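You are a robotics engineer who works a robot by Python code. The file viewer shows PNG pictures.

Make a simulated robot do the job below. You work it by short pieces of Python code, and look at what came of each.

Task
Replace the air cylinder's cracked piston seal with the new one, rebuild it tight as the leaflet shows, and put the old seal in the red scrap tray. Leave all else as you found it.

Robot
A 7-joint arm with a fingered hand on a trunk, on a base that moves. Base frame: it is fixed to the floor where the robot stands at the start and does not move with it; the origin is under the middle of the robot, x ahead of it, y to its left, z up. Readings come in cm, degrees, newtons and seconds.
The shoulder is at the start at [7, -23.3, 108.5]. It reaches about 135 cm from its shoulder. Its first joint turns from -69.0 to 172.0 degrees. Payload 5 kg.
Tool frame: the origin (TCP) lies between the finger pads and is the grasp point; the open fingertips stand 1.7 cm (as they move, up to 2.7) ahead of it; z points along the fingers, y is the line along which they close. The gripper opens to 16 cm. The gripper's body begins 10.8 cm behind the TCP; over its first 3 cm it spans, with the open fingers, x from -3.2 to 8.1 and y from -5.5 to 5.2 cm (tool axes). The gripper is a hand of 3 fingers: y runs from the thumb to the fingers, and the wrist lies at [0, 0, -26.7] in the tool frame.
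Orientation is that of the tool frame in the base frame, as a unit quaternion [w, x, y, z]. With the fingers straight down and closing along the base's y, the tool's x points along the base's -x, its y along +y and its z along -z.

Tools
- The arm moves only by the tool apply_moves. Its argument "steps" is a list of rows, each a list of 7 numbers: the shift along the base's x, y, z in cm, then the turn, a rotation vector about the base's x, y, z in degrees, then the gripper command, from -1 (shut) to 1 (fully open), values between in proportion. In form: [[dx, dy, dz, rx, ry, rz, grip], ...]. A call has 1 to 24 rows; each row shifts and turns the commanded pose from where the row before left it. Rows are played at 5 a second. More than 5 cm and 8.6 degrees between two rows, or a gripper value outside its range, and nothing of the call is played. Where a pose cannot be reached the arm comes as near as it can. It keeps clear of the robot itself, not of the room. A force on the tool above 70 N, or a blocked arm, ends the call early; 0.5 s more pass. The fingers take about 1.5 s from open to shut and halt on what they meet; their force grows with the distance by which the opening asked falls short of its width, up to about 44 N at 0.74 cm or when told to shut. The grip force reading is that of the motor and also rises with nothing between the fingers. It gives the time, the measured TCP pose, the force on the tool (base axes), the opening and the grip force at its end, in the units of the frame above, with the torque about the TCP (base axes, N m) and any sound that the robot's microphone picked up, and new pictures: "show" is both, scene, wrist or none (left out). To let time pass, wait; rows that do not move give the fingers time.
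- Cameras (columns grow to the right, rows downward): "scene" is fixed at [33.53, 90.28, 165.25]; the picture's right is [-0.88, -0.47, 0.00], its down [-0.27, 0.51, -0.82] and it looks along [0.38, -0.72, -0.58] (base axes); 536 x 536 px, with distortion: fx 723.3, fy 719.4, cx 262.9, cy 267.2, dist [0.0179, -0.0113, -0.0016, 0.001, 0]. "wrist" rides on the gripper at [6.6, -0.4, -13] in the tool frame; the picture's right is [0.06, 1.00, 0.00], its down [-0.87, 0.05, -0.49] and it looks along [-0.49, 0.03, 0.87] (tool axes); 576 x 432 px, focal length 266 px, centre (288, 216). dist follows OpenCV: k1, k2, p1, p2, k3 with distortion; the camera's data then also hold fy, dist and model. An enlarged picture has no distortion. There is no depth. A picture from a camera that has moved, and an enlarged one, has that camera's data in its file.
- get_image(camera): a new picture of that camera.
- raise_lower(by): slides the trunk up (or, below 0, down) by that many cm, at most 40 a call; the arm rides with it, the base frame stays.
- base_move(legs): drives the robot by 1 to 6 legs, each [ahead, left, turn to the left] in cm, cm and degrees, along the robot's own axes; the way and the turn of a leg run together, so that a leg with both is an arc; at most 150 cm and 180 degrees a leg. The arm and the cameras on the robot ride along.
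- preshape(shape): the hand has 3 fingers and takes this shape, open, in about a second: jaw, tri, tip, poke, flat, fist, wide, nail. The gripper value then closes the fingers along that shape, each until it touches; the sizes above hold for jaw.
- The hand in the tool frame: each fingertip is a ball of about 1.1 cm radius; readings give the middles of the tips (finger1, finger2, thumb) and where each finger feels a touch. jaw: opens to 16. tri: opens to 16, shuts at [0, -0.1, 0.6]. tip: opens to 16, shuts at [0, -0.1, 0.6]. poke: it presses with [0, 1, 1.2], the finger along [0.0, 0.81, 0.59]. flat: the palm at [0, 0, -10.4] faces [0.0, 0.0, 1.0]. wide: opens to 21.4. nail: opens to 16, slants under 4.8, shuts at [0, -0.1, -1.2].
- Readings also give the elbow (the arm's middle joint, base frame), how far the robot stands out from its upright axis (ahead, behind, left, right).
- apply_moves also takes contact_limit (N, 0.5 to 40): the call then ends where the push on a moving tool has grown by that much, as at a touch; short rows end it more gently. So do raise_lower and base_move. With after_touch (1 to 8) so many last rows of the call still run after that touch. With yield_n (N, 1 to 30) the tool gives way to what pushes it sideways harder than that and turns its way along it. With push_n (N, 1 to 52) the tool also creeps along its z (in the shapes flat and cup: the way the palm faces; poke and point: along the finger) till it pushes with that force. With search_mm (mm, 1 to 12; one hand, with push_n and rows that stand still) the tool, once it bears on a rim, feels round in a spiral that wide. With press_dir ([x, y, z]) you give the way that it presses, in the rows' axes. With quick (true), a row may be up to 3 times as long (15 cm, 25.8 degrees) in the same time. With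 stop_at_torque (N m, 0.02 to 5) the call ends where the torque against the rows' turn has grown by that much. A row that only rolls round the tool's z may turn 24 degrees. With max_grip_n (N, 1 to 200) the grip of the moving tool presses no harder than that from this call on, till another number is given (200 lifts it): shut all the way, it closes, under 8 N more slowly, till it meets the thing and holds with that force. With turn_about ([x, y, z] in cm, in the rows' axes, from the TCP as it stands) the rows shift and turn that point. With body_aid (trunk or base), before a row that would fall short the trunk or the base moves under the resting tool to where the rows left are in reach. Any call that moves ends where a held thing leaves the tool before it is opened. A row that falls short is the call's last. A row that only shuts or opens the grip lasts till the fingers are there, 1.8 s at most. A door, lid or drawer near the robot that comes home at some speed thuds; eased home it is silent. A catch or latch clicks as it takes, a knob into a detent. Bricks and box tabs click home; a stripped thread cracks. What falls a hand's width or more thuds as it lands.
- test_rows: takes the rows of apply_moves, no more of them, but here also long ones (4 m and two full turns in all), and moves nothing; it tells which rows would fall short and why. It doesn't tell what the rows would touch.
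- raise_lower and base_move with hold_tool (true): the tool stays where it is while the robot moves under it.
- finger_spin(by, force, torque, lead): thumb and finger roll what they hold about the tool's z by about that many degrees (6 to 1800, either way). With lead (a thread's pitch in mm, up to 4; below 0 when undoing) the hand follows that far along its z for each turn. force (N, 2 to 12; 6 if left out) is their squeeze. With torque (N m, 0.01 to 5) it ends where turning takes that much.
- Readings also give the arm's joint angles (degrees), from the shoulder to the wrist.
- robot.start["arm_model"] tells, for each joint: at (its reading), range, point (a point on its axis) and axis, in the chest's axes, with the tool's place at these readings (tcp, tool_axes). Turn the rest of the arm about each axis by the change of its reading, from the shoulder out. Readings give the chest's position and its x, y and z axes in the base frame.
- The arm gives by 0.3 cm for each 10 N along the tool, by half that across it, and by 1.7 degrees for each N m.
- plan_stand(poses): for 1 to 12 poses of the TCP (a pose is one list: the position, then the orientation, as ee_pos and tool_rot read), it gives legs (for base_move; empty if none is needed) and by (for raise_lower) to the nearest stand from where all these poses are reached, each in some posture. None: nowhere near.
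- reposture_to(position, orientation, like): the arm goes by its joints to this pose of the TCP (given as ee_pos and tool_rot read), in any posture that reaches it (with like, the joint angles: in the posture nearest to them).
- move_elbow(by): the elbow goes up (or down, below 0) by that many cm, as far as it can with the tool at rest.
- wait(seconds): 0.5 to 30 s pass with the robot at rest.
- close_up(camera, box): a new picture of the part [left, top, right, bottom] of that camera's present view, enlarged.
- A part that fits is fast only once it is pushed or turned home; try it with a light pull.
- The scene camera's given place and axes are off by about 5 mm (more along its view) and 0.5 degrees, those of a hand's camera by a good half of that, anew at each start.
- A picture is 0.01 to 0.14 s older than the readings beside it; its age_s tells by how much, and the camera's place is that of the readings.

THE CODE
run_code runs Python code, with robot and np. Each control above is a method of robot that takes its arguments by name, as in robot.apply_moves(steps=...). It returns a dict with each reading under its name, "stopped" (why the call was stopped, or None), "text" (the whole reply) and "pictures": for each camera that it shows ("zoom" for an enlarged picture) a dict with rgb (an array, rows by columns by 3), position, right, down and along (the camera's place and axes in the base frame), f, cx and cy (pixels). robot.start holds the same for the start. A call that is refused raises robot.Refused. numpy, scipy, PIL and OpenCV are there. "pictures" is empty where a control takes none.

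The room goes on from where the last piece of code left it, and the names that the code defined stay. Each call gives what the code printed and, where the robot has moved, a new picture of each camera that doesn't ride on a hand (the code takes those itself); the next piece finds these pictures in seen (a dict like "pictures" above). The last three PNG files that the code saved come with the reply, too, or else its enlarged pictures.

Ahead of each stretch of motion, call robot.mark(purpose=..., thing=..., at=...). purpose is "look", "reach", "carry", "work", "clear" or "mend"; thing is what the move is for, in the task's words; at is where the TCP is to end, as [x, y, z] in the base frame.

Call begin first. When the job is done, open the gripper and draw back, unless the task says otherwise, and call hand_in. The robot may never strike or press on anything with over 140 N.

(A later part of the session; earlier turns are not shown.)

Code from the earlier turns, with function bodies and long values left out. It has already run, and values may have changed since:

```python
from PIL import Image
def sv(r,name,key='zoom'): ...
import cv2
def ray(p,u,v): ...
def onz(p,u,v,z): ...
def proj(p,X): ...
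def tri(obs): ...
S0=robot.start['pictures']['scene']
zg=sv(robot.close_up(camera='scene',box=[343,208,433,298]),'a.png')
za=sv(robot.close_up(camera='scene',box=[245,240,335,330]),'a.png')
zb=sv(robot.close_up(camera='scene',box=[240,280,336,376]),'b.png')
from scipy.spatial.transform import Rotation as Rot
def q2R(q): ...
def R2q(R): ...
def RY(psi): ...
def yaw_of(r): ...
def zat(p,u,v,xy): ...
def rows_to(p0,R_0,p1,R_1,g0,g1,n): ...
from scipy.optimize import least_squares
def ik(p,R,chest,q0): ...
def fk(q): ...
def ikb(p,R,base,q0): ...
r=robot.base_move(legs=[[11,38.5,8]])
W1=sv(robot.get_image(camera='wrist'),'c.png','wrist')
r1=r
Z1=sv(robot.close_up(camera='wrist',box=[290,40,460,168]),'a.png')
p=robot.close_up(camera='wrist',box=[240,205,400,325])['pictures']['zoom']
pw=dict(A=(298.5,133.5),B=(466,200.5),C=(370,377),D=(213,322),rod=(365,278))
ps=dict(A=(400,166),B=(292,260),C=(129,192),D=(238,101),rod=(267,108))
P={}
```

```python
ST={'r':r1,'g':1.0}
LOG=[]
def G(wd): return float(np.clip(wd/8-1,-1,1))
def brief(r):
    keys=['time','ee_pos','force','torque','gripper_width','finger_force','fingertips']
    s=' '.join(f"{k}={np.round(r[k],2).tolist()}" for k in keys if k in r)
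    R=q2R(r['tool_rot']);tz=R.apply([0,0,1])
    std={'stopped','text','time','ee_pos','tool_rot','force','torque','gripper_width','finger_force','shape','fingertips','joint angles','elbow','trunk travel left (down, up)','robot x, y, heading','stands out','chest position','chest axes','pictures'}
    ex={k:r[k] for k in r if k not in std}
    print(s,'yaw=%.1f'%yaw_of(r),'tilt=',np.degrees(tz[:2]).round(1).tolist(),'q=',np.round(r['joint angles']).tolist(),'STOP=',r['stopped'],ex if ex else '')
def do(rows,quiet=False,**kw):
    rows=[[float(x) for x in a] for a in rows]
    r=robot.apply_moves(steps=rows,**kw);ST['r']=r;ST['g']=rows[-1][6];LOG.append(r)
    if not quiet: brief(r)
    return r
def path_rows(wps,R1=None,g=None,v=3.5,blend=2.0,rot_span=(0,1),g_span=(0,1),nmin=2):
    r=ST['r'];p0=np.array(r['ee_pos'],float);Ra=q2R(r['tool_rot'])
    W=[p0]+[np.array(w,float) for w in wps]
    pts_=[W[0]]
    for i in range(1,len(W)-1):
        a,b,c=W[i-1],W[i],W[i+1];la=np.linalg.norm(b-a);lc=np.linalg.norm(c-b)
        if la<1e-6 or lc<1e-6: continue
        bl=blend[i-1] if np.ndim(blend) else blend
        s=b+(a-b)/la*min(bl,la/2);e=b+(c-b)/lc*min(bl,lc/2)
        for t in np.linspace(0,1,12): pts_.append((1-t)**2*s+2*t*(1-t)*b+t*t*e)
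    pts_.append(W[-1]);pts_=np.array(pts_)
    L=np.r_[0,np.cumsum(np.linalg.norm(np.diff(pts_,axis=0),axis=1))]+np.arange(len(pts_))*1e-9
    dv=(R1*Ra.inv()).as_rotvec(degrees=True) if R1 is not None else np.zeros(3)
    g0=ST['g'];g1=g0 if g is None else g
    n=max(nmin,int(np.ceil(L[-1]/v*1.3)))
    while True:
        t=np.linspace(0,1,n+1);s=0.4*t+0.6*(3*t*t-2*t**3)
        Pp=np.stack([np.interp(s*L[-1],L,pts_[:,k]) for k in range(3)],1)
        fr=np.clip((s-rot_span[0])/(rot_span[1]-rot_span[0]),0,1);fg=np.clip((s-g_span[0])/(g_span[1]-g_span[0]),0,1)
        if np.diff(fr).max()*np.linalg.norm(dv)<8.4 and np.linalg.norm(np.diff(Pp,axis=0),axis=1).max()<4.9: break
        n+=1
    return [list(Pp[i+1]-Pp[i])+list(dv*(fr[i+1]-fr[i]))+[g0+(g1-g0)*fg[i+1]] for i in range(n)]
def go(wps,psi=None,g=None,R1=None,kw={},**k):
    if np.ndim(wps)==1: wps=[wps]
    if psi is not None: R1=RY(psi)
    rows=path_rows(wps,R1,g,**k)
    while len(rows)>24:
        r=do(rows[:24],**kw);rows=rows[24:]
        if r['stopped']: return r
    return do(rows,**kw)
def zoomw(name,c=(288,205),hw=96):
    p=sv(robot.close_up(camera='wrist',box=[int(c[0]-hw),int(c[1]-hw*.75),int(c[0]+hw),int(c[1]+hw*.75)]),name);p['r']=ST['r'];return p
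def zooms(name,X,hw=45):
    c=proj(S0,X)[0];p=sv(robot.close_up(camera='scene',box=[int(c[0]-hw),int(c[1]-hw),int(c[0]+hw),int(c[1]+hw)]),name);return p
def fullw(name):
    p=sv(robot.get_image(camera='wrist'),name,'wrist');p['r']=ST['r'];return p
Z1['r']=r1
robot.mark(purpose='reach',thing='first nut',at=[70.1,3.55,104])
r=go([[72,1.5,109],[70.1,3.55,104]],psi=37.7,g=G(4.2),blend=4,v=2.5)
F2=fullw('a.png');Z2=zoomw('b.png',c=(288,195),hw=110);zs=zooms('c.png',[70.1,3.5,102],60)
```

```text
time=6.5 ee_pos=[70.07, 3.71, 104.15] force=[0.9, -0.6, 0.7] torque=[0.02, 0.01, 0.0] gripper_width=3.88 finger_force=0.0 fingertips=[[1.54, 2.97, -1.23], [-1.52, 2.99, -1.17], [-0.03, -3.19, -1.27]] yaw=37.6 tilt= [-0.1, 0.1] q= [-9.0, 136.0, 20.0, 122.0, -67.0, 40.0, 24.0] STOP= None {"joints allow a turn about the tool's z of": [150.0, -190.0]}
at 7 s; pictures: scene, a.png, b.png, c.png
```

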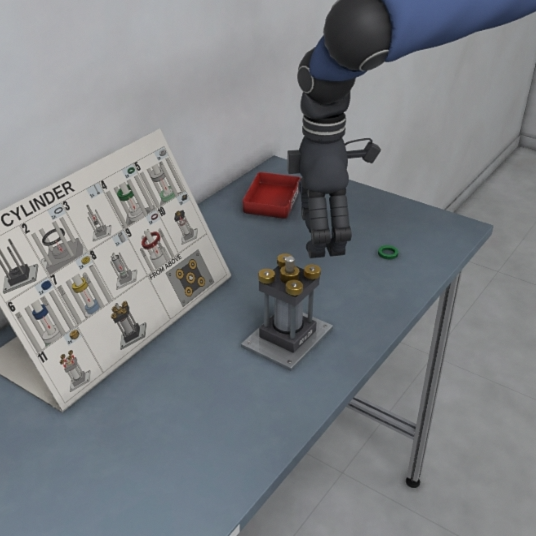

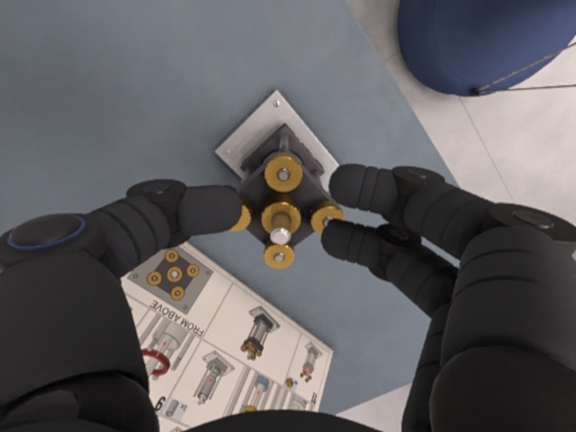

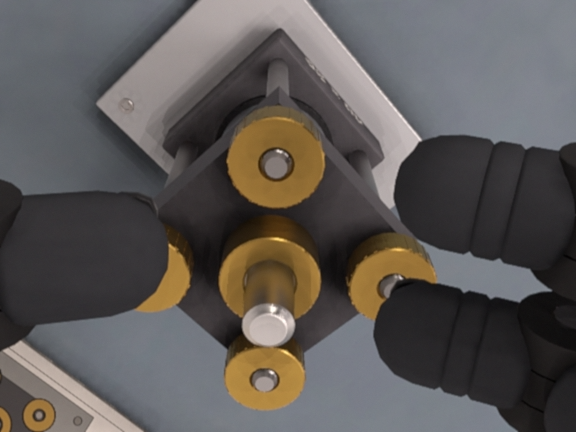

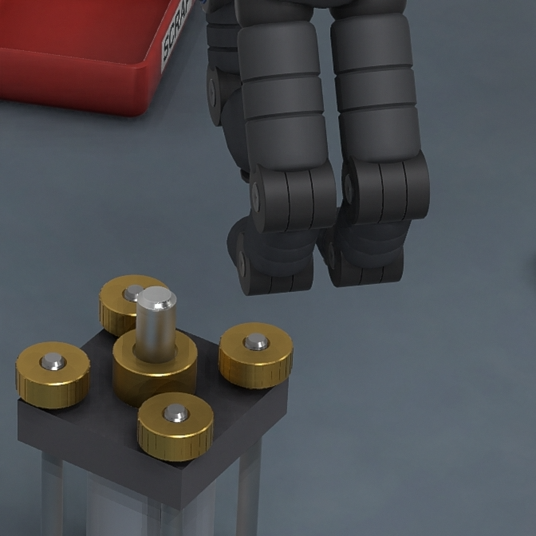

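```python
OBS=[]  # (name, picture, u, v, sigma_px)
def add(p,**k):
    for n,(u,v) in k.items(): OBS.append((n,p,u,v))
add(Z1,**pw);add(za,**ps)
add(Z1,s1=(144,50),s2=(70,259));add(zb,s1=(473,255),s4=(274,455),s3=(52,347))
add(Z2,A=(276,165),C=(264,381),rod=(268,326),s2=(127,105))
def isw(p): return 'r' in p
CAL=np.zeros(12)
def corr(p,c=None):
    c=CAL if c is None else c
    q=dict(p);B=np.stack([p['right'],p['down'],p['along']],1)
    cc=c[:6] if isw(p) else c[6:]
    if isw(p):
        Rt=q2R(p['r']['tool_rot']).as_matrix()
        q['position']=p['position']+Rt@cc[:3];B=cv2.Rodrigues(Rt@np.radians(cc[3:]))[0]@B
    else:
        q['position']=p['position']+cc[:3];B=cv2.Rodrigues(np.radians(cc[3:]))[0]@B
    q['right'],q['down'],q['along']=B.T;return q
TOBS=[] # points known in the tool frame: (picture, reading, tool xyz, u, v)
def bundle(verbose=True):
    global CAL,PT
    names=sorted({o[0] for o in OBS if sum(1 for b in OBS if b[0]==o[0])>1})
    X0=[tri([(o[1],o[2],o[3]) for o in OBS if o[0]==n])[0] for n in names]
    def f(x):
        c=x[:12];X=x[12:].reshape(-1,3);out=[c/np.array([.3]*3+[.3]*3+[.6]*3+[.5]*3)]
        for n,p,u,v in OBS:
            if n not in names: continue
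            q=corr(p,c);Xn=X[names.index(n)];d=np.linalg.norm(Xn-q['position'])
            out.append((proj(q,Xn)[0]-[u,v])/p['f']*d/0.04)
        for p,rr,xt,u,v in TOBS:
            q=corr(p,c);Xn=np.array(rr['ee_pos'])+q2R(rr['tool_rot']).apply(xt);d=np.linalg.norm(Xn-q['position'])
            out.append((proj(q,Xn)[0]-[u,v])/p['f']*d/0.05)
        return np.concatenate(out)
    s=least_squares(f,np.r_[CAL,np.ravel(X0)]);CAL=s.x[:12];PT=dict(zip(names,s.x[12:].reshape(-1,3)))
    cov=np.linalg.inv(s.jac.T@s.jac);sd=np.sqrt(np.diag(cov))
    if verbose:
        print('cal',CAL.round(2),'rms',np.sqrt(np.mean(s.fun[12:]**2)).round(2),'max',np.abs(s.fun[12:]).max().round(1))
        for i,n in enumerate(names): print(' ',n,PT[n].round(2),sd[12+3*i:15+3*i].round(2))
bundle()
def T2B(xt,r=None):
    r=r or ST['r'];return np.array(r['ee_pos'])+q2R(r['tool_rot']).apply(xt)
def B2T(X,r=None):
    r=r or ST['r'];return q2R(r['tool_rot']).inv().apply(np.array(X)-r['ee_pos'])
def on_toolx(p,u,v,x):
    o,d=ray(corr(p),u,v);ot=B2T(o,p['r']);dt=q2R(p['r']['tool_rot']).inv().apply(d);return ot+dt*(x-ot[0])/dt[0]
print('f1 knuckles',on_toolx(F2,420,176,2.7).round(2),on_toolx(F2,530,218,2.8).round(2))
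print('thumb knuckles',on_toolx(F2,155,187,1.3).round(2),on_toolx(F2,48,231,1.4).round(2))
W1['r']=r1
print('open: f1',on_toolx(W1,493,176,2.7).round(2),on_toolx(W1,530,218,2.8).round(2),'th',on_toolx(W1,80,185,1.3).round(2),on_toolx(W1,58,229,1.4).round(2))
def draw_balls(p,r,name,extra=[]):
    im=p['rgb'].copy();q=corr(p)
    for t in r['fingertips']:
        X=T2B(t,r);d=X-q['position'];D=np.linalg.norm(d);d/=D;a=np.cross(d,[1,0,0.]);a/=np.linalg.norm(a);b=np.cross(d,a)
        an=np.linspace(0,2*np.pi,40);cir=X+1.1*(np.outer(np.cos(an),a)+np.outer(np.sin(an),b))
        for u,v in proj(q,cir): cv2.circle(im,(int(round(u)),int(round(v))),1,(0,255,255),-1)
    for X in extra:
        for u,v in proj(q,X): cv2.circle(im,(int(round(u)),int(round(v))),1,(255,0,255),-1)
    Image.fromarray(im).save(name)
draw_balls(Z2,r,'a.png',[PT[k] for k in PT]);draw_balls(zs,r,'b.png',[PT[k] for k in PT])
```

```text
cal [-0.09  0.37 -0.01 -0.21 -0.15  0.11 -0.07 -0.06 -0.04 -0.12  0.28  0.02] rms 0.19 max 0.5
  A [70.03  3.87 99.34] [0.14 0.18 0.36]
  B [70.71  9.01 99.32] [0.15 0.21 0.35]
  C [75.83  8.34 99.33] [0.17 0.21 0.35]
  D [75.19  3.18 99.35] [0.16 0.18 0.37]
  rod [ 72.94   6.1  101.61] [0.16 0.2  0.34]
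  s1 [68.24  1.15 86.12] [0.16 0.17 0.43]
  s2 [76.17  0.18 86.  ] [0.21 0.19 0.51]
f1 knuckles [ 2.7   6.14 -1.62] [ 2.8   8.12 -5.33]
thumb knuckles [ 1.3  -5.89 -1.29] [ 1.4  -7.62 -5.38]
open: f1 [ 2.7   9.68 -1.14] [ 2.8   7.9  -5.41] th [ 1.3  -9.33 -1.57] [ 1.4  -7.56 -5.3 ]
at 7 s; pictures: a.png, b.png
```

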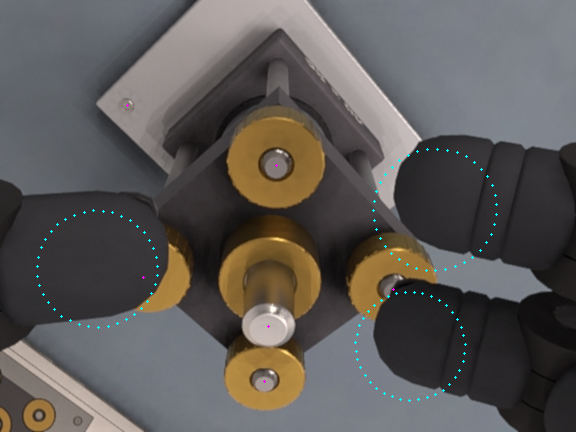

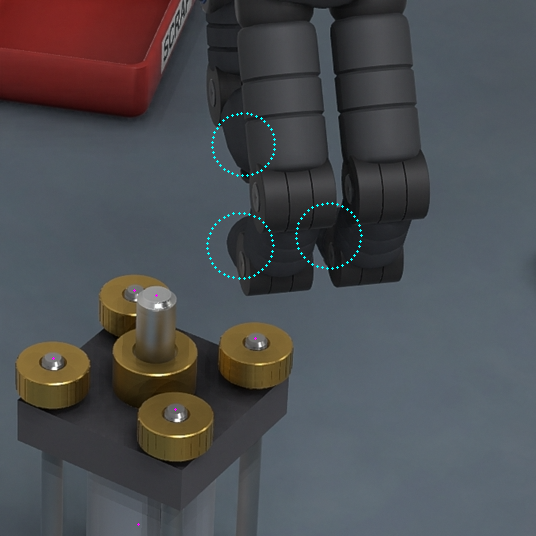

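```python
ft=r['fingertips']
TOBS[:]=[(Z2,r,ft[0],451,193),(Z2,r,ft[1],425,335),(Z2,r,ft[2],110,256)]
bundle()
r2=r
def knuckle(wuv,s1,s2):
    def f(x):
        y,z,h=x
        return np.r_[proj(corr(F2),T2B([1.5+h,y,z],r2))[0]-wuv,(proj(corr(zs),T2B([1.5-h,y,z],r2))[0]-s1)/2,(proj(corr(zs),T2B([-1.5-h,y,z],r2))[0]-s2)/2]
    s=least_squares(f,[6,-2,1.2]);return s.x.round(2),s.fun.round(1)
print(knuckle((420,176),(334,257),(244,265)));print(knuckle((530,218),(349,193),(254,195)))
draw_balls(Z2,r,'a.png',[PT[k] for k in PT])
zs2=zooms('b.png',T2B([0,0,-6]),70)
Z2b=zoomw('c.png',c=(420,215),hw=130)
```

```text
cal [-0.38  0.04 -0.   -0.71 -0.12  0.37  0.15  0.03  0.03 -0.14  0.24  0.03] rms 0.31 max 0.8
  A [70.36  3.84 99.39] [0.08 0.08 0.19]
  B [71.04  8.98 99.36] [0.09 0.1  0.18]
  C [76.18  8.3  99.35] [0.11 0.1  0.17]
  D [75.52  3.11 99.37] [0.1  0.08 0.2 ]
  rod [ 73.28   6.04 101.64] [0.09 0.09 0.17]
  s1 [68.53  1.21 86.23] [0.11 0.1  0.25]
  s2 [76.49  0.25 85.74] [0.17 0.11 0.38]
(array([ 5.6 , -2.27,  0.95]), array([-0.1,  3.5, -2.8,  1. , -2.3,  1.1]))
(array([ 7.29, -5.92,  1.14]), array([-0.3,  3.2, -3.8,  0. , -2.2,  3.1]))
at 7 s; pictures: a.png, b.png, c.png
```

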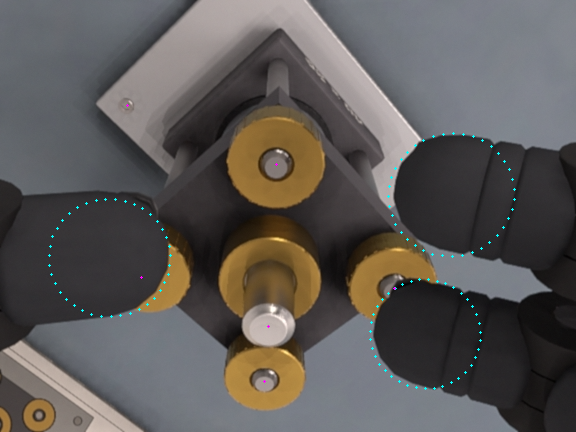

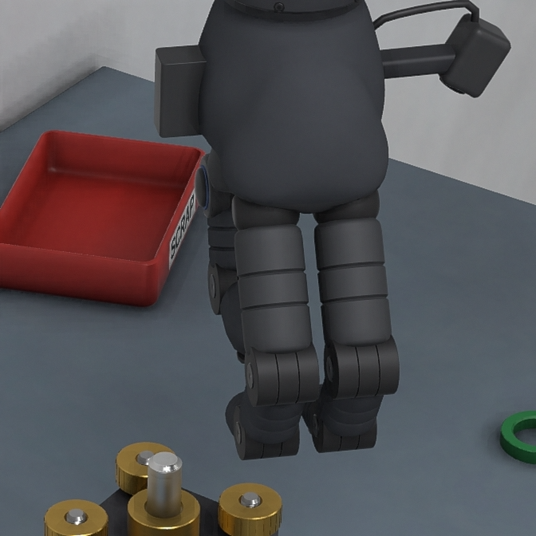

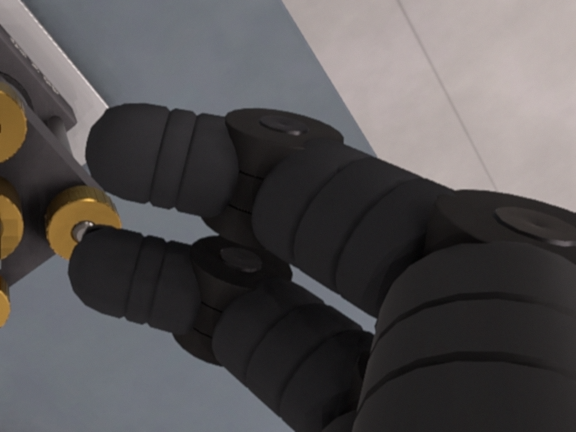

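```python
def circ(c,rad,z,n=48):
    a=np.linspace(0,2*np.pi,n,endpoint=False);return np.stack([c[0]+rad*np.cos(a),c[1]+rad*np.sin(a),np.full(n,z)],1)
def over(p,sets,name,scale=2):
    im=cv2.resize(p['rgb'],None,fx=scale,fy=scale,interpolation=cv2.INTER_CUBIC);q=corr(p)
    cols=[(255,0,255),(0,255,255),(255,255,0),(0,255,0),(255,0,0),(255,255,255)]
    for i,X in enumerate(sets):
        for u,v in proj(q,X): cv2.circle(im,(int(round((u+.5)*scale-.5)),int(round((v+.5)*scale-.5))),1,cols[i%6],-1)
    Image.fromarray(im).save(name)
CC=np.mean([PT[k] for k in 'ABCD'],0)[:2];print(CC)
YAW=-7.4
def cyl(x,y): return CC+Rot.from_euler('z',YAW,degrees=True).apply([x,y,0])[:2]
cza=corr(za);czb=corr(zb)
print('cap top',zat(cza,302,337,cyl(-3.5,3.5)),'cap bot',zat(cza,302,392,cyl(-3.5,3.5)))
print('nut top',zat(cza,292,267,PT['B'][:2]),'boss',zat(cza,265,182,CC))
print('block top',zat(czb,300,351,cyl(-3.5,3.5)),'plate top',zat(czb,300,405,cyl(-3.5,3.5)),'table',zat(czb,285,507,cyl(-5,6.5)))
def sq(h,z,hy=None):
    hy=hy or h;t=np.linspace(-1,1,15)
    return np.array([[*cyl(a*h,b*hy),z] for a,b in [(x,1) for x in t]+[(x,-1) for x in t]+[(1,x) for x in t]+[(-1,x) for x in t]])
sets=[np.vstack([circ(PT[k],1.3,99.12) for k in 'ABCD']),np.vstack([circ(PT[k],1.3,97.92) for k in 'ABCD']),sq(3.5,97.72),circ(CC,1.5,99.3)]
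over(za,sets,'a.png');over(Z2,sets,'b.png')
```

```text
[73.27670261  6.05809991]
cap top [70.23347899  9.96919765 97.80009179] cap bot [70.18267211  9.94614022 95.99320582]
nut top [71.04383541  8.9839032  99.12824388] boss [73.27068602  6.05527302 99.25272777]
block top [70.25231755  9.97776676 88.36979147] plate top [70.19666161  9.95248128 86.28624067] table [69.10245667 13.12359188 85.3471913 ]
at 7 s; pictures: a.png, b.png
```

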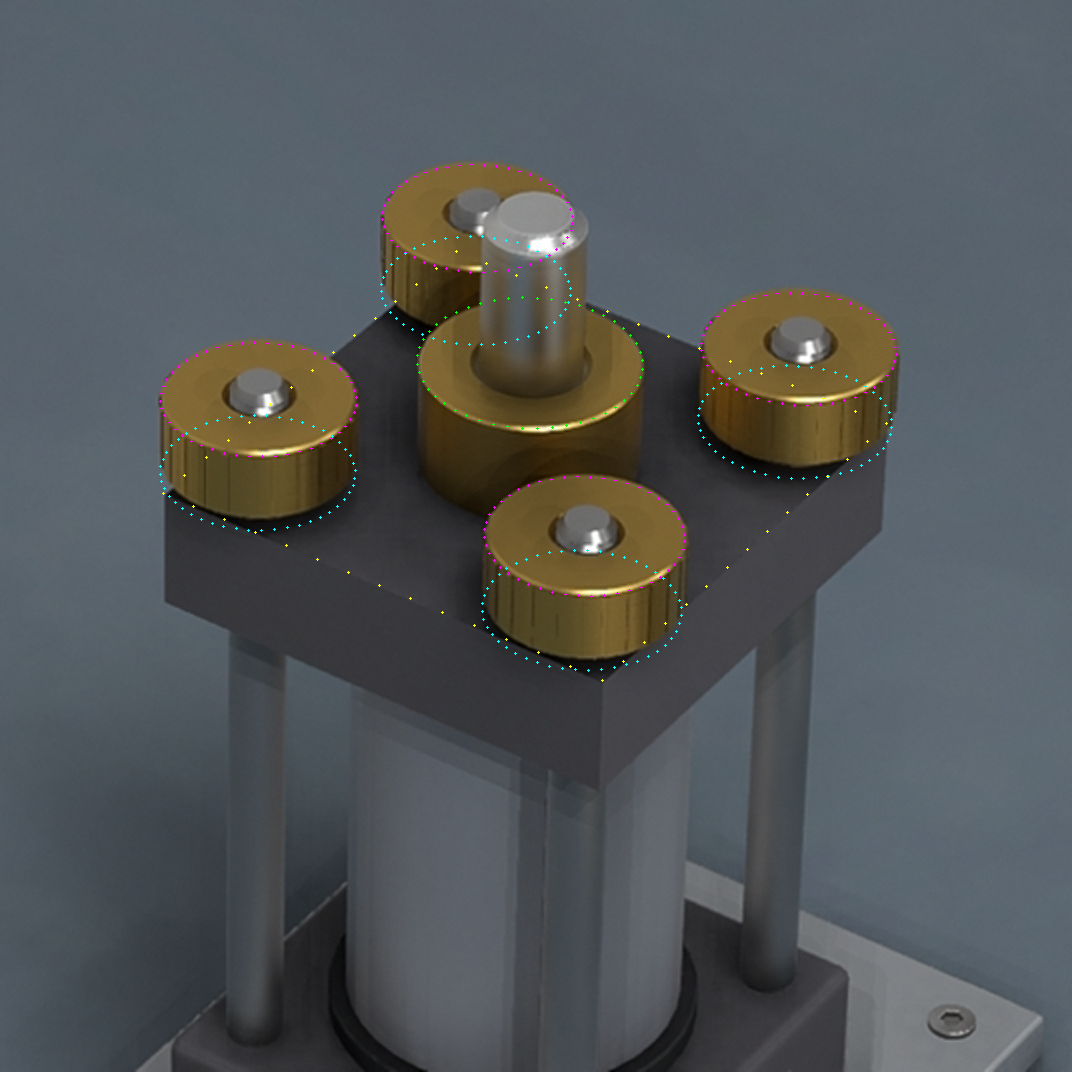

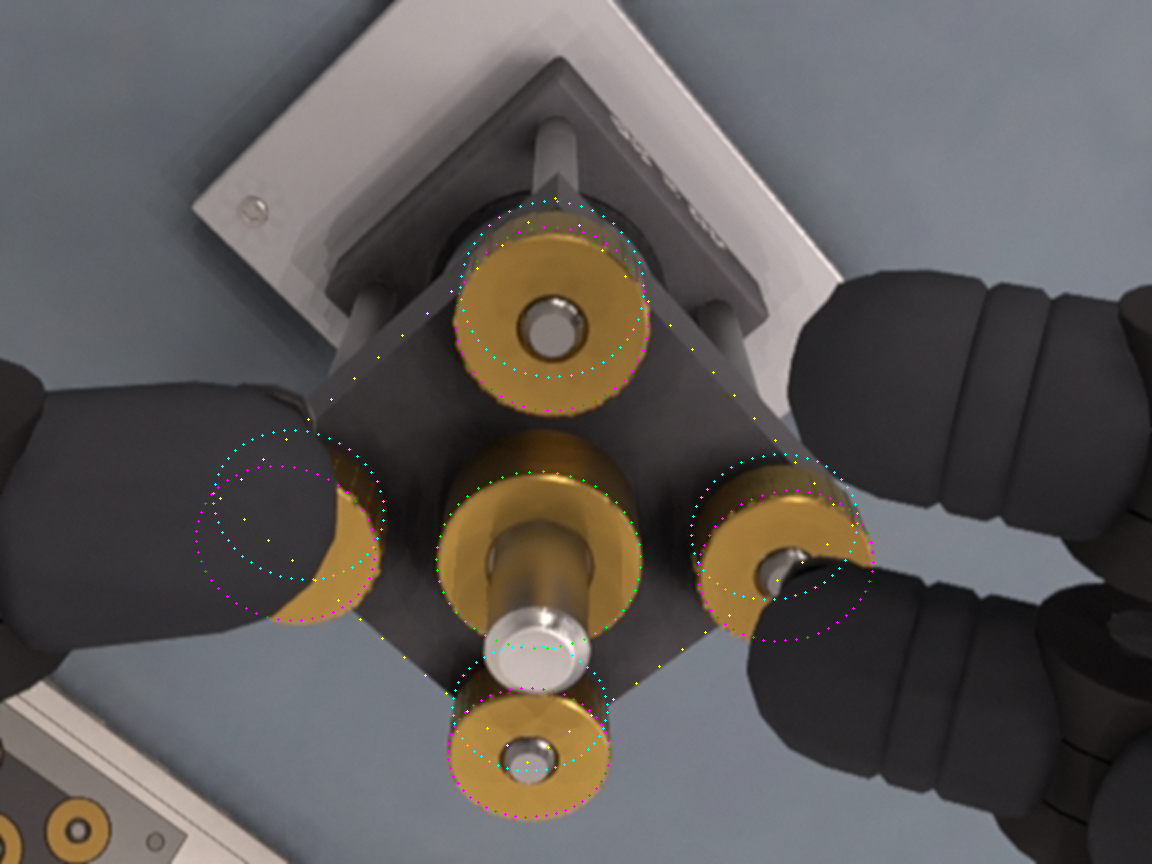

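```python
def tcp_for(c,psi,z,yoff=0.2,xoff=0.0):
    R=RY(psi);p=np.array([c[0],c[1],z])-R.apply([xoff,yoff,0]);return p
PSI=dict(A=56.5,C=18.5,B=-33.5,D=-71.5)
tgt=tcp_for(PT['A'],PSI['A'],101.6)
robot.mark(purpose='reach',thing='first nut',at=list(tcp_for(PT['A'],PSI['A'],99.55)))
r=robot.preshape(shape='tip');ST['r']=r;ST['g']=1.0;brief(r)
r=go([tgt],psi=PSI['A'],g=G(3.8),nmin=7,g_span=(0,.8))
Z3=zoomw('a.png',c=(288,205),hw=96);zs=zooms('b.png',T2B([0,0,0]),50)
over(Z3,sets,'a.png',1)
```

```text
time=7.4 ee_pos=[70.1, 3.71, 104.13] force=[0.0, -0.2, -0.5] torque=[0.01, 0.04, 0.01] gripper_width=15.29 finger_force=0.0 fingertips=[[1.5, 8.7, 0.7], [-1.44, 8.7, 0.62], [-0.03, -8.98, 0.47]] yaw=37.7 tilt= [-0.3, 0.1] q= [-9.0, 136.0, 20.0, 122.0, -67.0, 40.0, 24.0] STOP= None 
time=9.5 ee_pos=[70.37, 3.52, 101.52] force=[-0.2, 1.3, -0.4] torque=[0.04, -0.03, 0.0] gripper_width=5.2 finger_force=0.4 fingertips=[[1.52, 3.11, 0.61], [-1.53, 3.12, 0.61], [0.05, -4.15, 0.49]] yaw=56.5 tilt= [0.3, 0.2] q= [-10.0, 136.0, 19.0, 124.0, -64.0, 38.0, 6.0] STOP= None {"joints allow a turn about the tool's z of": [160.0, -180.0]}
at 10 s; pictures: scene, b.png, a.png
```

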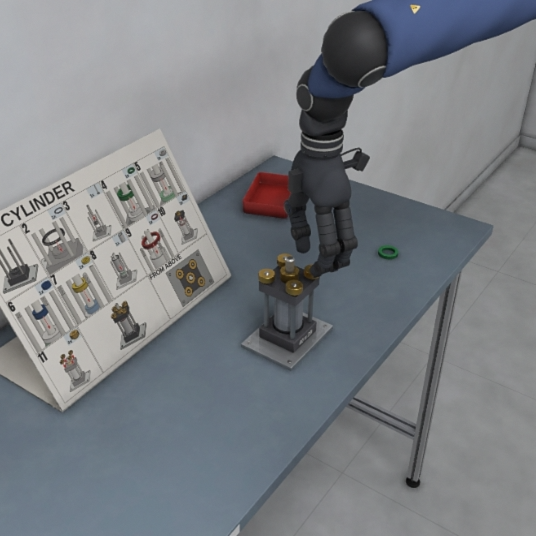

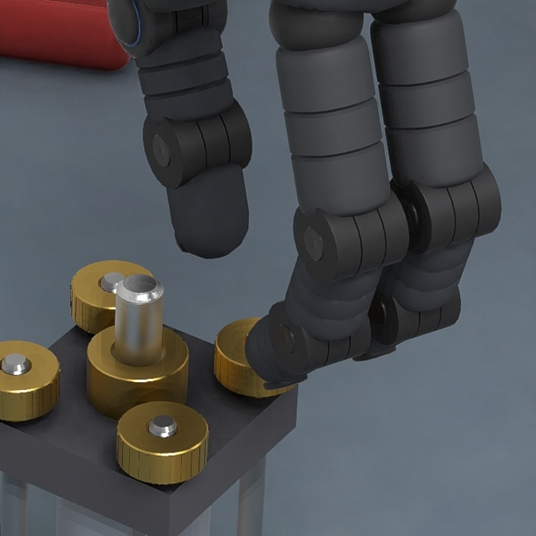

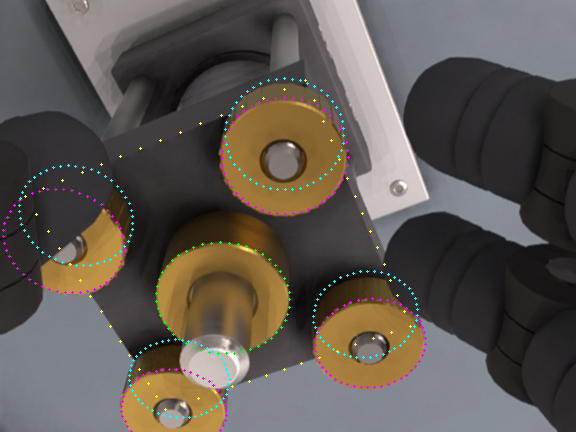

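```python
add(Z3,A=(283.5,161),B=(369,351),C=(171.5,414),rod=(211,366),s4=(399,188),s1=(80,5))
bundle()
x=robot.get_image(camera='wrist');print(x['text']);print(x.keys())
F3=fullw('a.png')
print(r['text'])
```

```text
cal [  0.55  -1.42   0.92  -4.85  -6.47  -2.52  -3.74 -13.5  -20.82  -6.66
  -3.53   7.04] rms 14.0 max 62.5
  A [ 71.39   4.17 100.23] [0.04 0.07 0.12]
  B [ 71.81   9.2  100.45] [0.05 0.09 0.11]
  C [ 76.59   8.85 100.46] [0.07 0.09 0.11]
  D [ 76.75   3.74 100.63] [0.07 0.08 0.13]
  rod [ 74.05   6.54 102.06] [0.05 0.08 0.11]
  s1 [72.25  1.55 91.5 ] [0.05 0.07 0.15]
  s2 [81.77  4.63 76.24] [0.18 0.17 0.41]
  s4 [69.97 12.04 90.85] [0.06 0.11 0.13]
taken
dict_keys(['stopped', 'text', 'taken', 'pictures'])
time: 9.5
ee_pos: [70.37, 3.52, 101.52]
tool_rot: [0.003, -0.473, 0.881, 0.0]
force: [-0.2, 1.3, -0.4]
torque: [0.04, -0.03, 0.0]
gripper_width: 5.2
finger_force: 0.4
shape: tip
fingertips: [[1.52, 3.11, 0.61], [-1.53, 3.12, 0.61], [0.05, -4.15, 0.49]]
joint angles: [-9.9, 135.8, 18.6, 123.8, -63.7, 37.7, 6.3]
elbow: [34.21, -20.59, 148.34]
joints allow a turn about the tool's z of: [160.0, -180.0]
trunk travel left (down, up): [-47.5, 46.5]
robot x, y, heading: [8.53, 38.27, 7.8]
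stands out: [64.2, 28.0, 28.0, 72.4]
chest position: [8.94, 37.74, 108.37]
chest axes: [[0.991, 0.1336, -0.0025], [-0.1336, 0.991, 0.0048], [0.0032, -0.0044, 1.0]]
at 10 s; pictures: a.png
```

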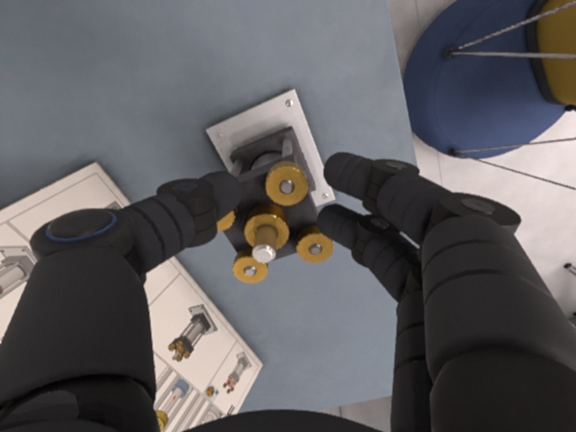

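```python
OBS[:]=[o if not(o[0]=='s1' and o[1] is Z3) else ('s2',)+o[1:] for o in OBS]
CAL=np.zeros(12);bundle()
CC=np.mean([PT[k] for k in 'ABCD'],0)[:2];zst=np.mean([PT[k][2] for k in 'ABCD']);print(CC,zst)
ZN=zst+0.17
tgt=tcp_for(PT['A'],PSI['A'],ZN)
r=go([tgt],psi=PSI['A'],g=G(3.6),nmin=4,kw=dict(contact_limit=5))
print(r['text'])
Z4=zoomw('a.png');zs=zooms('b.png',T2B([0,0,0]),45)
print('nut in tool',B2T(PT['A']))
```

```text
cal [-0.39  0.07  0.03 -0.62 -0.13  0.49  0.23  0.08  0.1  -0.11  0.3   0.04] rms 0.42 max 1.1
  A [70.39  3.84 99.31] [0.04 0.06 0.13]
  B [71.1   8.99 99.3 ] [0.05 0.08 0.12]
  C [76.24  8.3  99.26] [0.07 0.07 0.13]
  D [75.57  3.11 99.29] [0.06 0.07 0.14]
  rod [ 73.34   6.05 101.58] [0.05 0.07 0.12]
  s1 [68.57  1.2  86.14] [0.06 0.07 0.18]
  s2 [76.54  0.23 85.61] [0.11 0.08 0.29]
  s4 [70.   12.12 86.09] [0.06 0.1  0.16]
[73.32594919  6.06022447] 99.29195945052732
time=11.1 ee_pos=[70.73, 3.73, 99.46] force=[0.3, -0.4, -0.2] torque=[-0.01, 0.02, 0.02] gripper_width=3.74 finger_force=0.0 fingertips=[[1.5, 2.88, 0.57], [-1.52, 2.97, 0.53], [-0.09, -2.96, 0.48]] yaw=56.5 tilt= [-0.2, -0.1] q= [-12.0, 136.0, 19.0, 124.0, -63.0, 36.0, 7.0] STOP= None {"joints allow a turn about the tool's z of": [160.0, -180.0]}
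time: 11.1
ee_pos: [70.73, 3.73, 99.46]
tool_rot: [-0.002, -0.473, 0.881, 0.0]
force: [0.3, -0.4, -0.2]
torque: [-0.01, 0.02, 0.02]
gripper_width: 3.74
finger_force: 0.0
shape: tip
fingertips: [[1.5, 2.88, 0.57], [-1.52, 2.97, 0.53], [-0.09, -2.96, 0.48]]
joint angles: [-11.9, 135.6, 18.6, 124.2, -62.7, 36.1, 7.2]
elbow: [35.34, -20.42, 147.92]
joints allow a turn about the tool's z of: [160.0, -180.0]
trunk travel left (down, up): [-47.5, 46.5]
robot x, y, heading: [8.52, 38.27, 7.8]
stands out: [64.1, 28.0, 28.0, 72.5]
chest position: [8.96, 37.74, 108.37]
chest axes: [[0.991, 0.1336, -0.0027], [-0.1336, 0.991, 0.0048], [0.0033, -0.0044, 1.0]]
nut in tool [0.09068442 0.3443065  0.14691122]
at 11 s; pictures: scene, a.png, b.png
```

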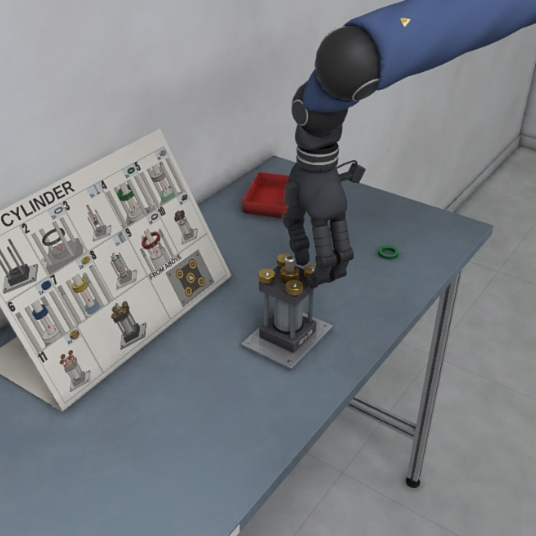

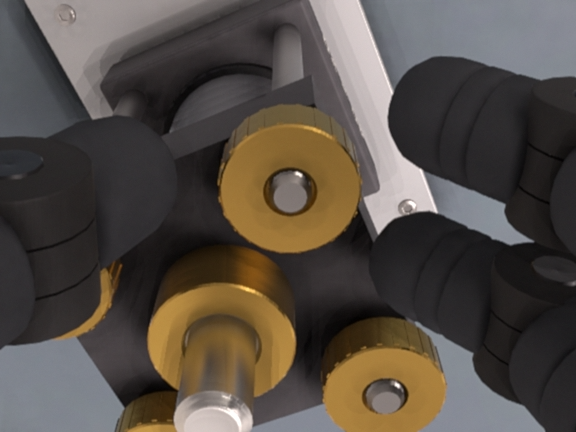

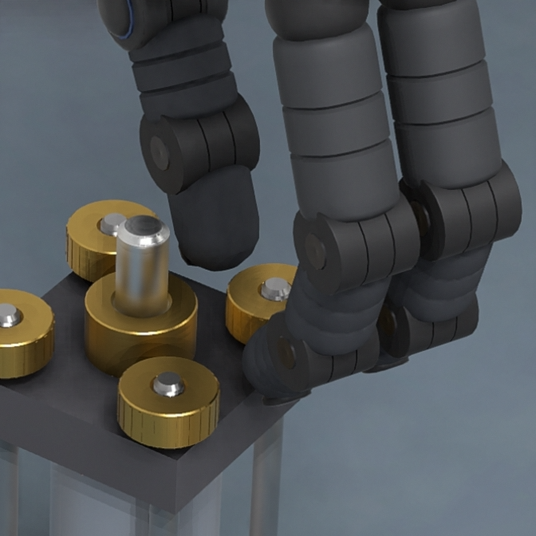

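```python
add(Z4,A=(289,192),B=(385,399),s4=(408,207),s2=(66,14));bundle(False)
robot.mark(purpose='work',thing='first nut',at=list(tgt))
r=robot.finger_spin(by=-24,force=10,lead=-1.5);ST['r']=r;print(r['text'])
Z5=zoomw('a.png');zs=zooms('b.png',T2B([0,0,0]),45)
```

```text
time: 17.2
ee_pos: [70.67, 3.83, 99.49]
tool_rot: [-0.002, -0.644, 0.765, -0.001]
force: [-0.3, -0.4, 1.0]
mean force: [-0.09, 0.6, -0.19]
torque: [-0.04, -0.01, 0.03]
gripper_width: 2.26
finger_force: 0.1
shape: tip
fingertips: [[1.52, 2.11, 0.66], [-1.49, 2.1, 0.57], [0.02, -2.35, 0.47]]
joint angles: [-11.2, 137.4, 16.6, 124.4, -60.1, 36.4, -16.2]
elbow: [35.31, -18.84, 148.98]
trunk travel left (down, up): [-47.5, 46.5]
robot x, y, heading: [8.53, 38.27, 7.8]
stands out: [64.8, 28.0, 28.0, 71.2]
chest position: [8.94, 37.75, 108.36]
chest axes: [[0.991, 0.1336, -0.0026], [-0.1336, 0.991, 0.0047], [0.0032, -0.0043, 1.0]]
fingers rolled: -24.0
strokes: 1
at 17 s; pictures: scene, a.png, b.png
```

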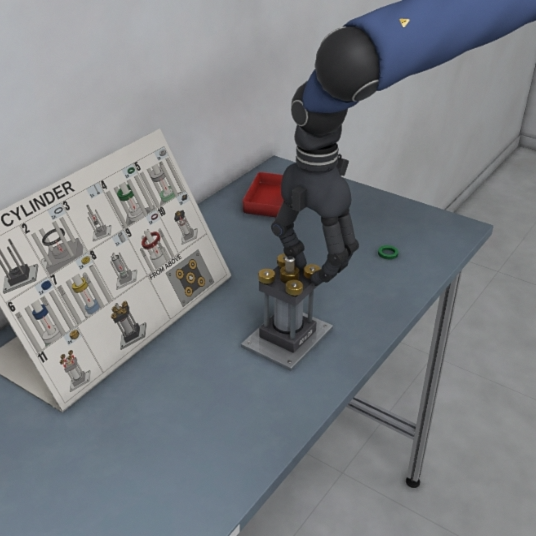

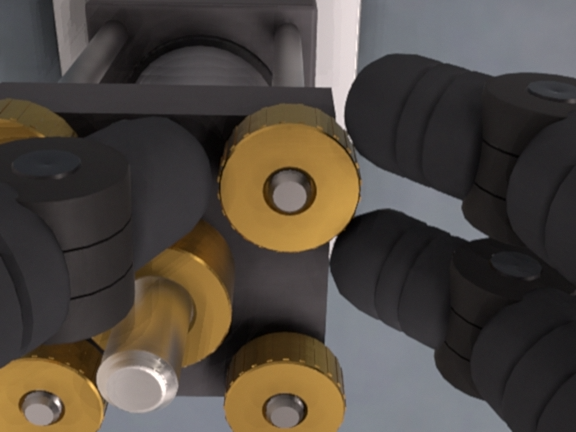

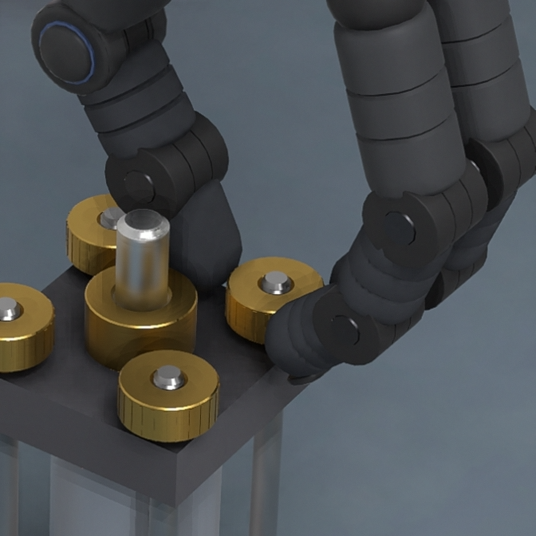

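```python
import time
ST['g']=G(2.3)
def roll(a,g,n=None):
    n=n or int(np.ceil(abs(a)/23.9));return [[0,0,0,0,0,a/n,g]]*n
GO=G(2.6)
cur=np.array(r['ee_pos']);tgt=tcp_for(PT['A'],57,ZN,yoff=0.15);print(tgt-cur)
t0=time.time()
r=do([[*(tgt-cur),0,0,0,GO]]+roll(-46,GO,3)+[[0,0,0,0,0,0,-1],[0,0,0,0,0,0,-1]],max_grip_n=10)
print(r['text'],time.time()-t0)
Z6=zoomw('a.png');zs=zooms('b.png',T2B([0,0,0]),45)
print(B2T(PT['A']))
```

```text
[-0.13108788 -0.05344378 -0.02804055]
time=19.5 ee_pos=[70.59, 3.76, 99.41] force=[1.0, -2.0, 0.7] torque=[0.02, 0.0, 0.0] gripper_width=1.55 finger_force=9.6 fingertips=[[1.52, 1.74, 0.65], [-1.45, 1.69, 0.59], [0.0, -1.98, 0.47]] yaw=34.6 tilt= [-0.3, 0.0] q= [-13.0, 133.0, 22.0, 124.0, -66.0, 35.0, 28.0] STOP= None {'mean force': [0.54, -1.57, 0.22], 'touch': [[0.79, 1.16, 0.62], [-1.02, 1.04, 0.6], [-0.07, -1.08, 0.54]], "joints allow a turn about the tool's z of": [140.0, -200.0]}
time: 19.5
ee_pos: [70.59, 3.76, 99.41]
tool_rot: [-0.002, -0.297, 0.955, 0.001]
force: [1.0, -2.0, 0.7]
mean force: [0.54, -1.57, 0.22]
torque: [0.02, 0.0, 0.0]
gripper_width: 1.55
finger_force: 9.6
shape: tip
fingertips: [[1.52, 1.74, 0.65], [-1.45, 1.69, 0.59], [0.0, -1.98, 0.47]]
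touch: [[0.79, 1.16, 0.62], [-1.02, 1.04, 0.6], [-0.07, -1.08, 0.54]]
joint angles: [-13.2, 133.1, 21.7, 124.2, -66.1, 35.2, 28.5]
elbow: [36.37, -22.03, 145.84]
joints allow a turn about the tool's z of: [140.0, -200.0]
trunk travel left (down, up): [-47.5, 46.5]
robot x, y, heading: [8.53, 38.27, 7.8]
stands out: [63.4, 28.0, 28.0, 74.2]
chest position: [8.97, 37.71, 108.38]
chest axes: [[0.991, 0.1336, -0.0027], [-0.1336, 0.991, 0.0051], [0.0034, -0.0047, 1.0]] 4.817512273788452
[0.08959876 0.18088907 0.11461316]
at 20 s; pictures: scene, a.png, b.png
```

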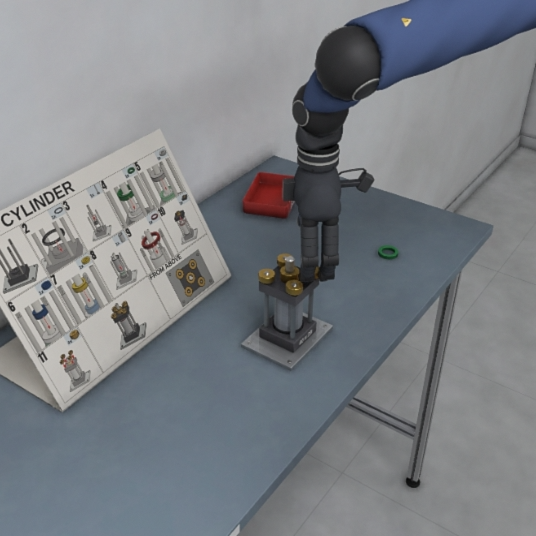

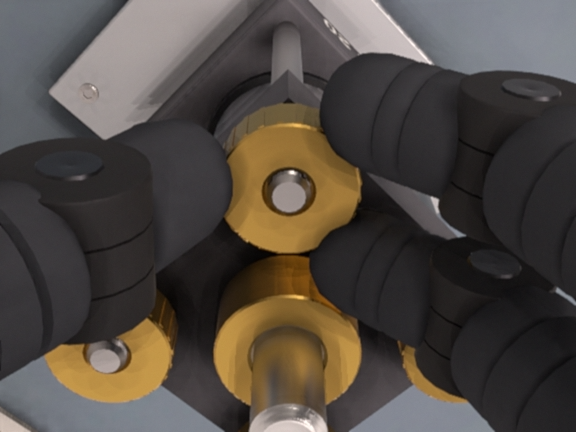

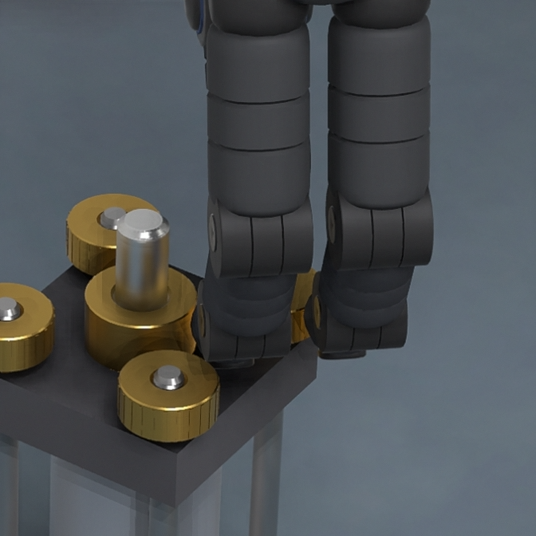

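```python
r=do(roll(45,-1,3),stop_at_torque=0.6)
Z7=zoomw('a.png');zs=zooms('b.png',T2B([0,0,0]),45)
```

```text
time=20.5 ee_pos=[70.61, 3.86, 99.42] force=[2.7, -0.5, 0.4] torque=[-0.01, 0.03, -0.04] gripper_width=1.53 finger_force=10.2 fingertips=[[1.5, 1.61, 0.56], [-1.45, 1.69, 0.59], [0.0, -1.98, 0.47]] yaw=79.3 tilt= [-0.1, -0.1] q= [-12.0, 135.0, 20.0, 124.0, -64.0, 36.0, -16.0] STOP= None {'touch': [[0.76, 1.16, 0.54], [-1.0, 1.03, 0.65], [-0.19, -1.11, 0.57]], "joints allow a turn about the tool's z of": [190.0, -160.0]}
at 21 s; pictures: scene, a.png, b.png
```

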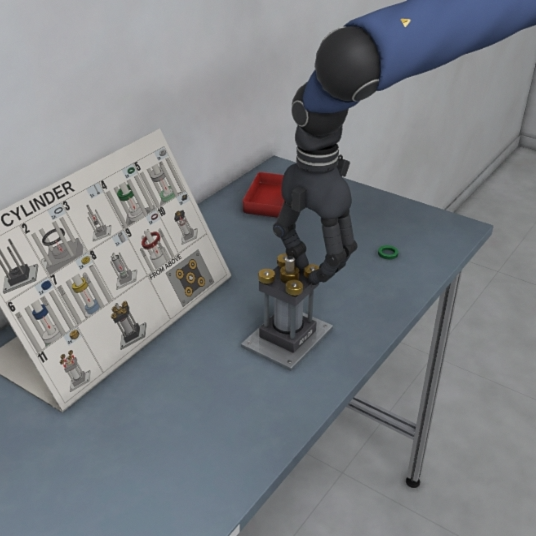

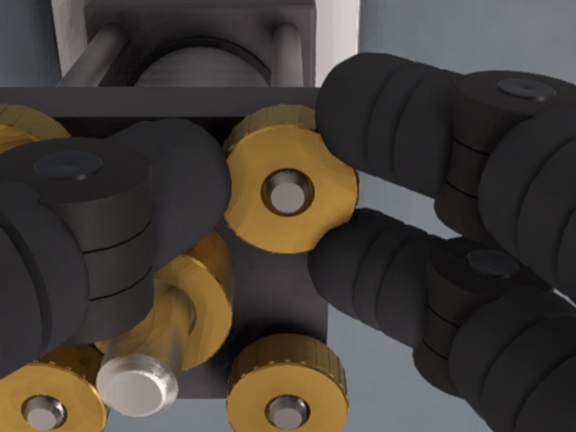

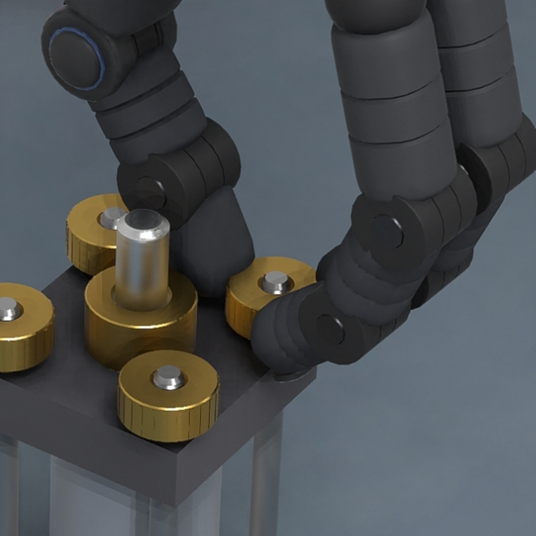

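```python
GO=G(2.4)
def stroke(a,dz=0.0,go_=None):
    g=GO if go_ is None else go_
    f=[.3,.4,.3]
    return [[0,0,0,0,0,0,g]]+[[0,0,0,0,0,-a*k,g] for k in f]+[[0,0,dz,0,0,0,-1]]*0+[[0,0,0,0,0,0,-1]]+[[0,0,dz*k,0,0,a*k,-1] for k in f]
def stroke(a,g=None):
    g=GO if g is None else g
    f=[.3,.4,.3]
    return [[0,0,0,0,0,0,g]]+[[0,0,0,0,0,-a*k,g] for k in f]+[[0,0,0,0,0,0,-1]]+[[0,0,0,0,0,a*k,-1] for k in f]
def nutzoom(name,k,hw=22):
    return zooms(name,[*PT[k][:2],99.5],hw)
N0=nutzoom('c.png','A')
for i in range(2): r=do(stroke(46)*3)
Z8=zoomw('a.png');N1=nutzoom('b.png','A')
```

```text
time=30.2 ee_pos=[70.77, 3.84, 99.5] force=[5.4, 1.3, -0.9] torque=[0.08, 0.0, 0.01] gripper_width=1.35 finger_force=10.5 fingertips=[[1.5, 1.61, 0.56], [-1.45, 1.69, 0.59], [0.0, -1.98, 0.47]] yaw=79.8 tilt= [0.1, -0.2] q= [-12.0, 135.0, 19.0, 124.0, -63.0, 36.0, -16.0] STOP= None {'touch': [[0.75, 1.19, 0.59], [-1.04, 1.12, 0.65], [0.03, -1.17, 0.47]], "joints allow a turn about the tool's z of": [190.0, -160.0]}
time=40.0 ee_pos=[70.52, 4.04, 99.48] force=[0.2, 3.3, 0.0] torque=[0.01, 0.01, 0.0] gripper_width=1.73 finger_force=9.6 fingertips=[[1.5, 1.71, 0.65], [-1.51, 1.55, 0.53], [-0.07, -2.22, 0.44]] yaw=79.6 tilt= [-0.1, 0.2] q= [-12.0, 135.0, 19.0, 124.0, -63.0, 36.0, -16.0] STOP= None {'touch': [[0.91, 1.09, 0.57], [-0.91, 0.98, 0.65], [-0.03, -1.22, 0.4]], "joints allow a turn about the tool's z of": [190.0, -160.0]}
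at 40 s; pictures: scene, c.png, a.png, b.png
```

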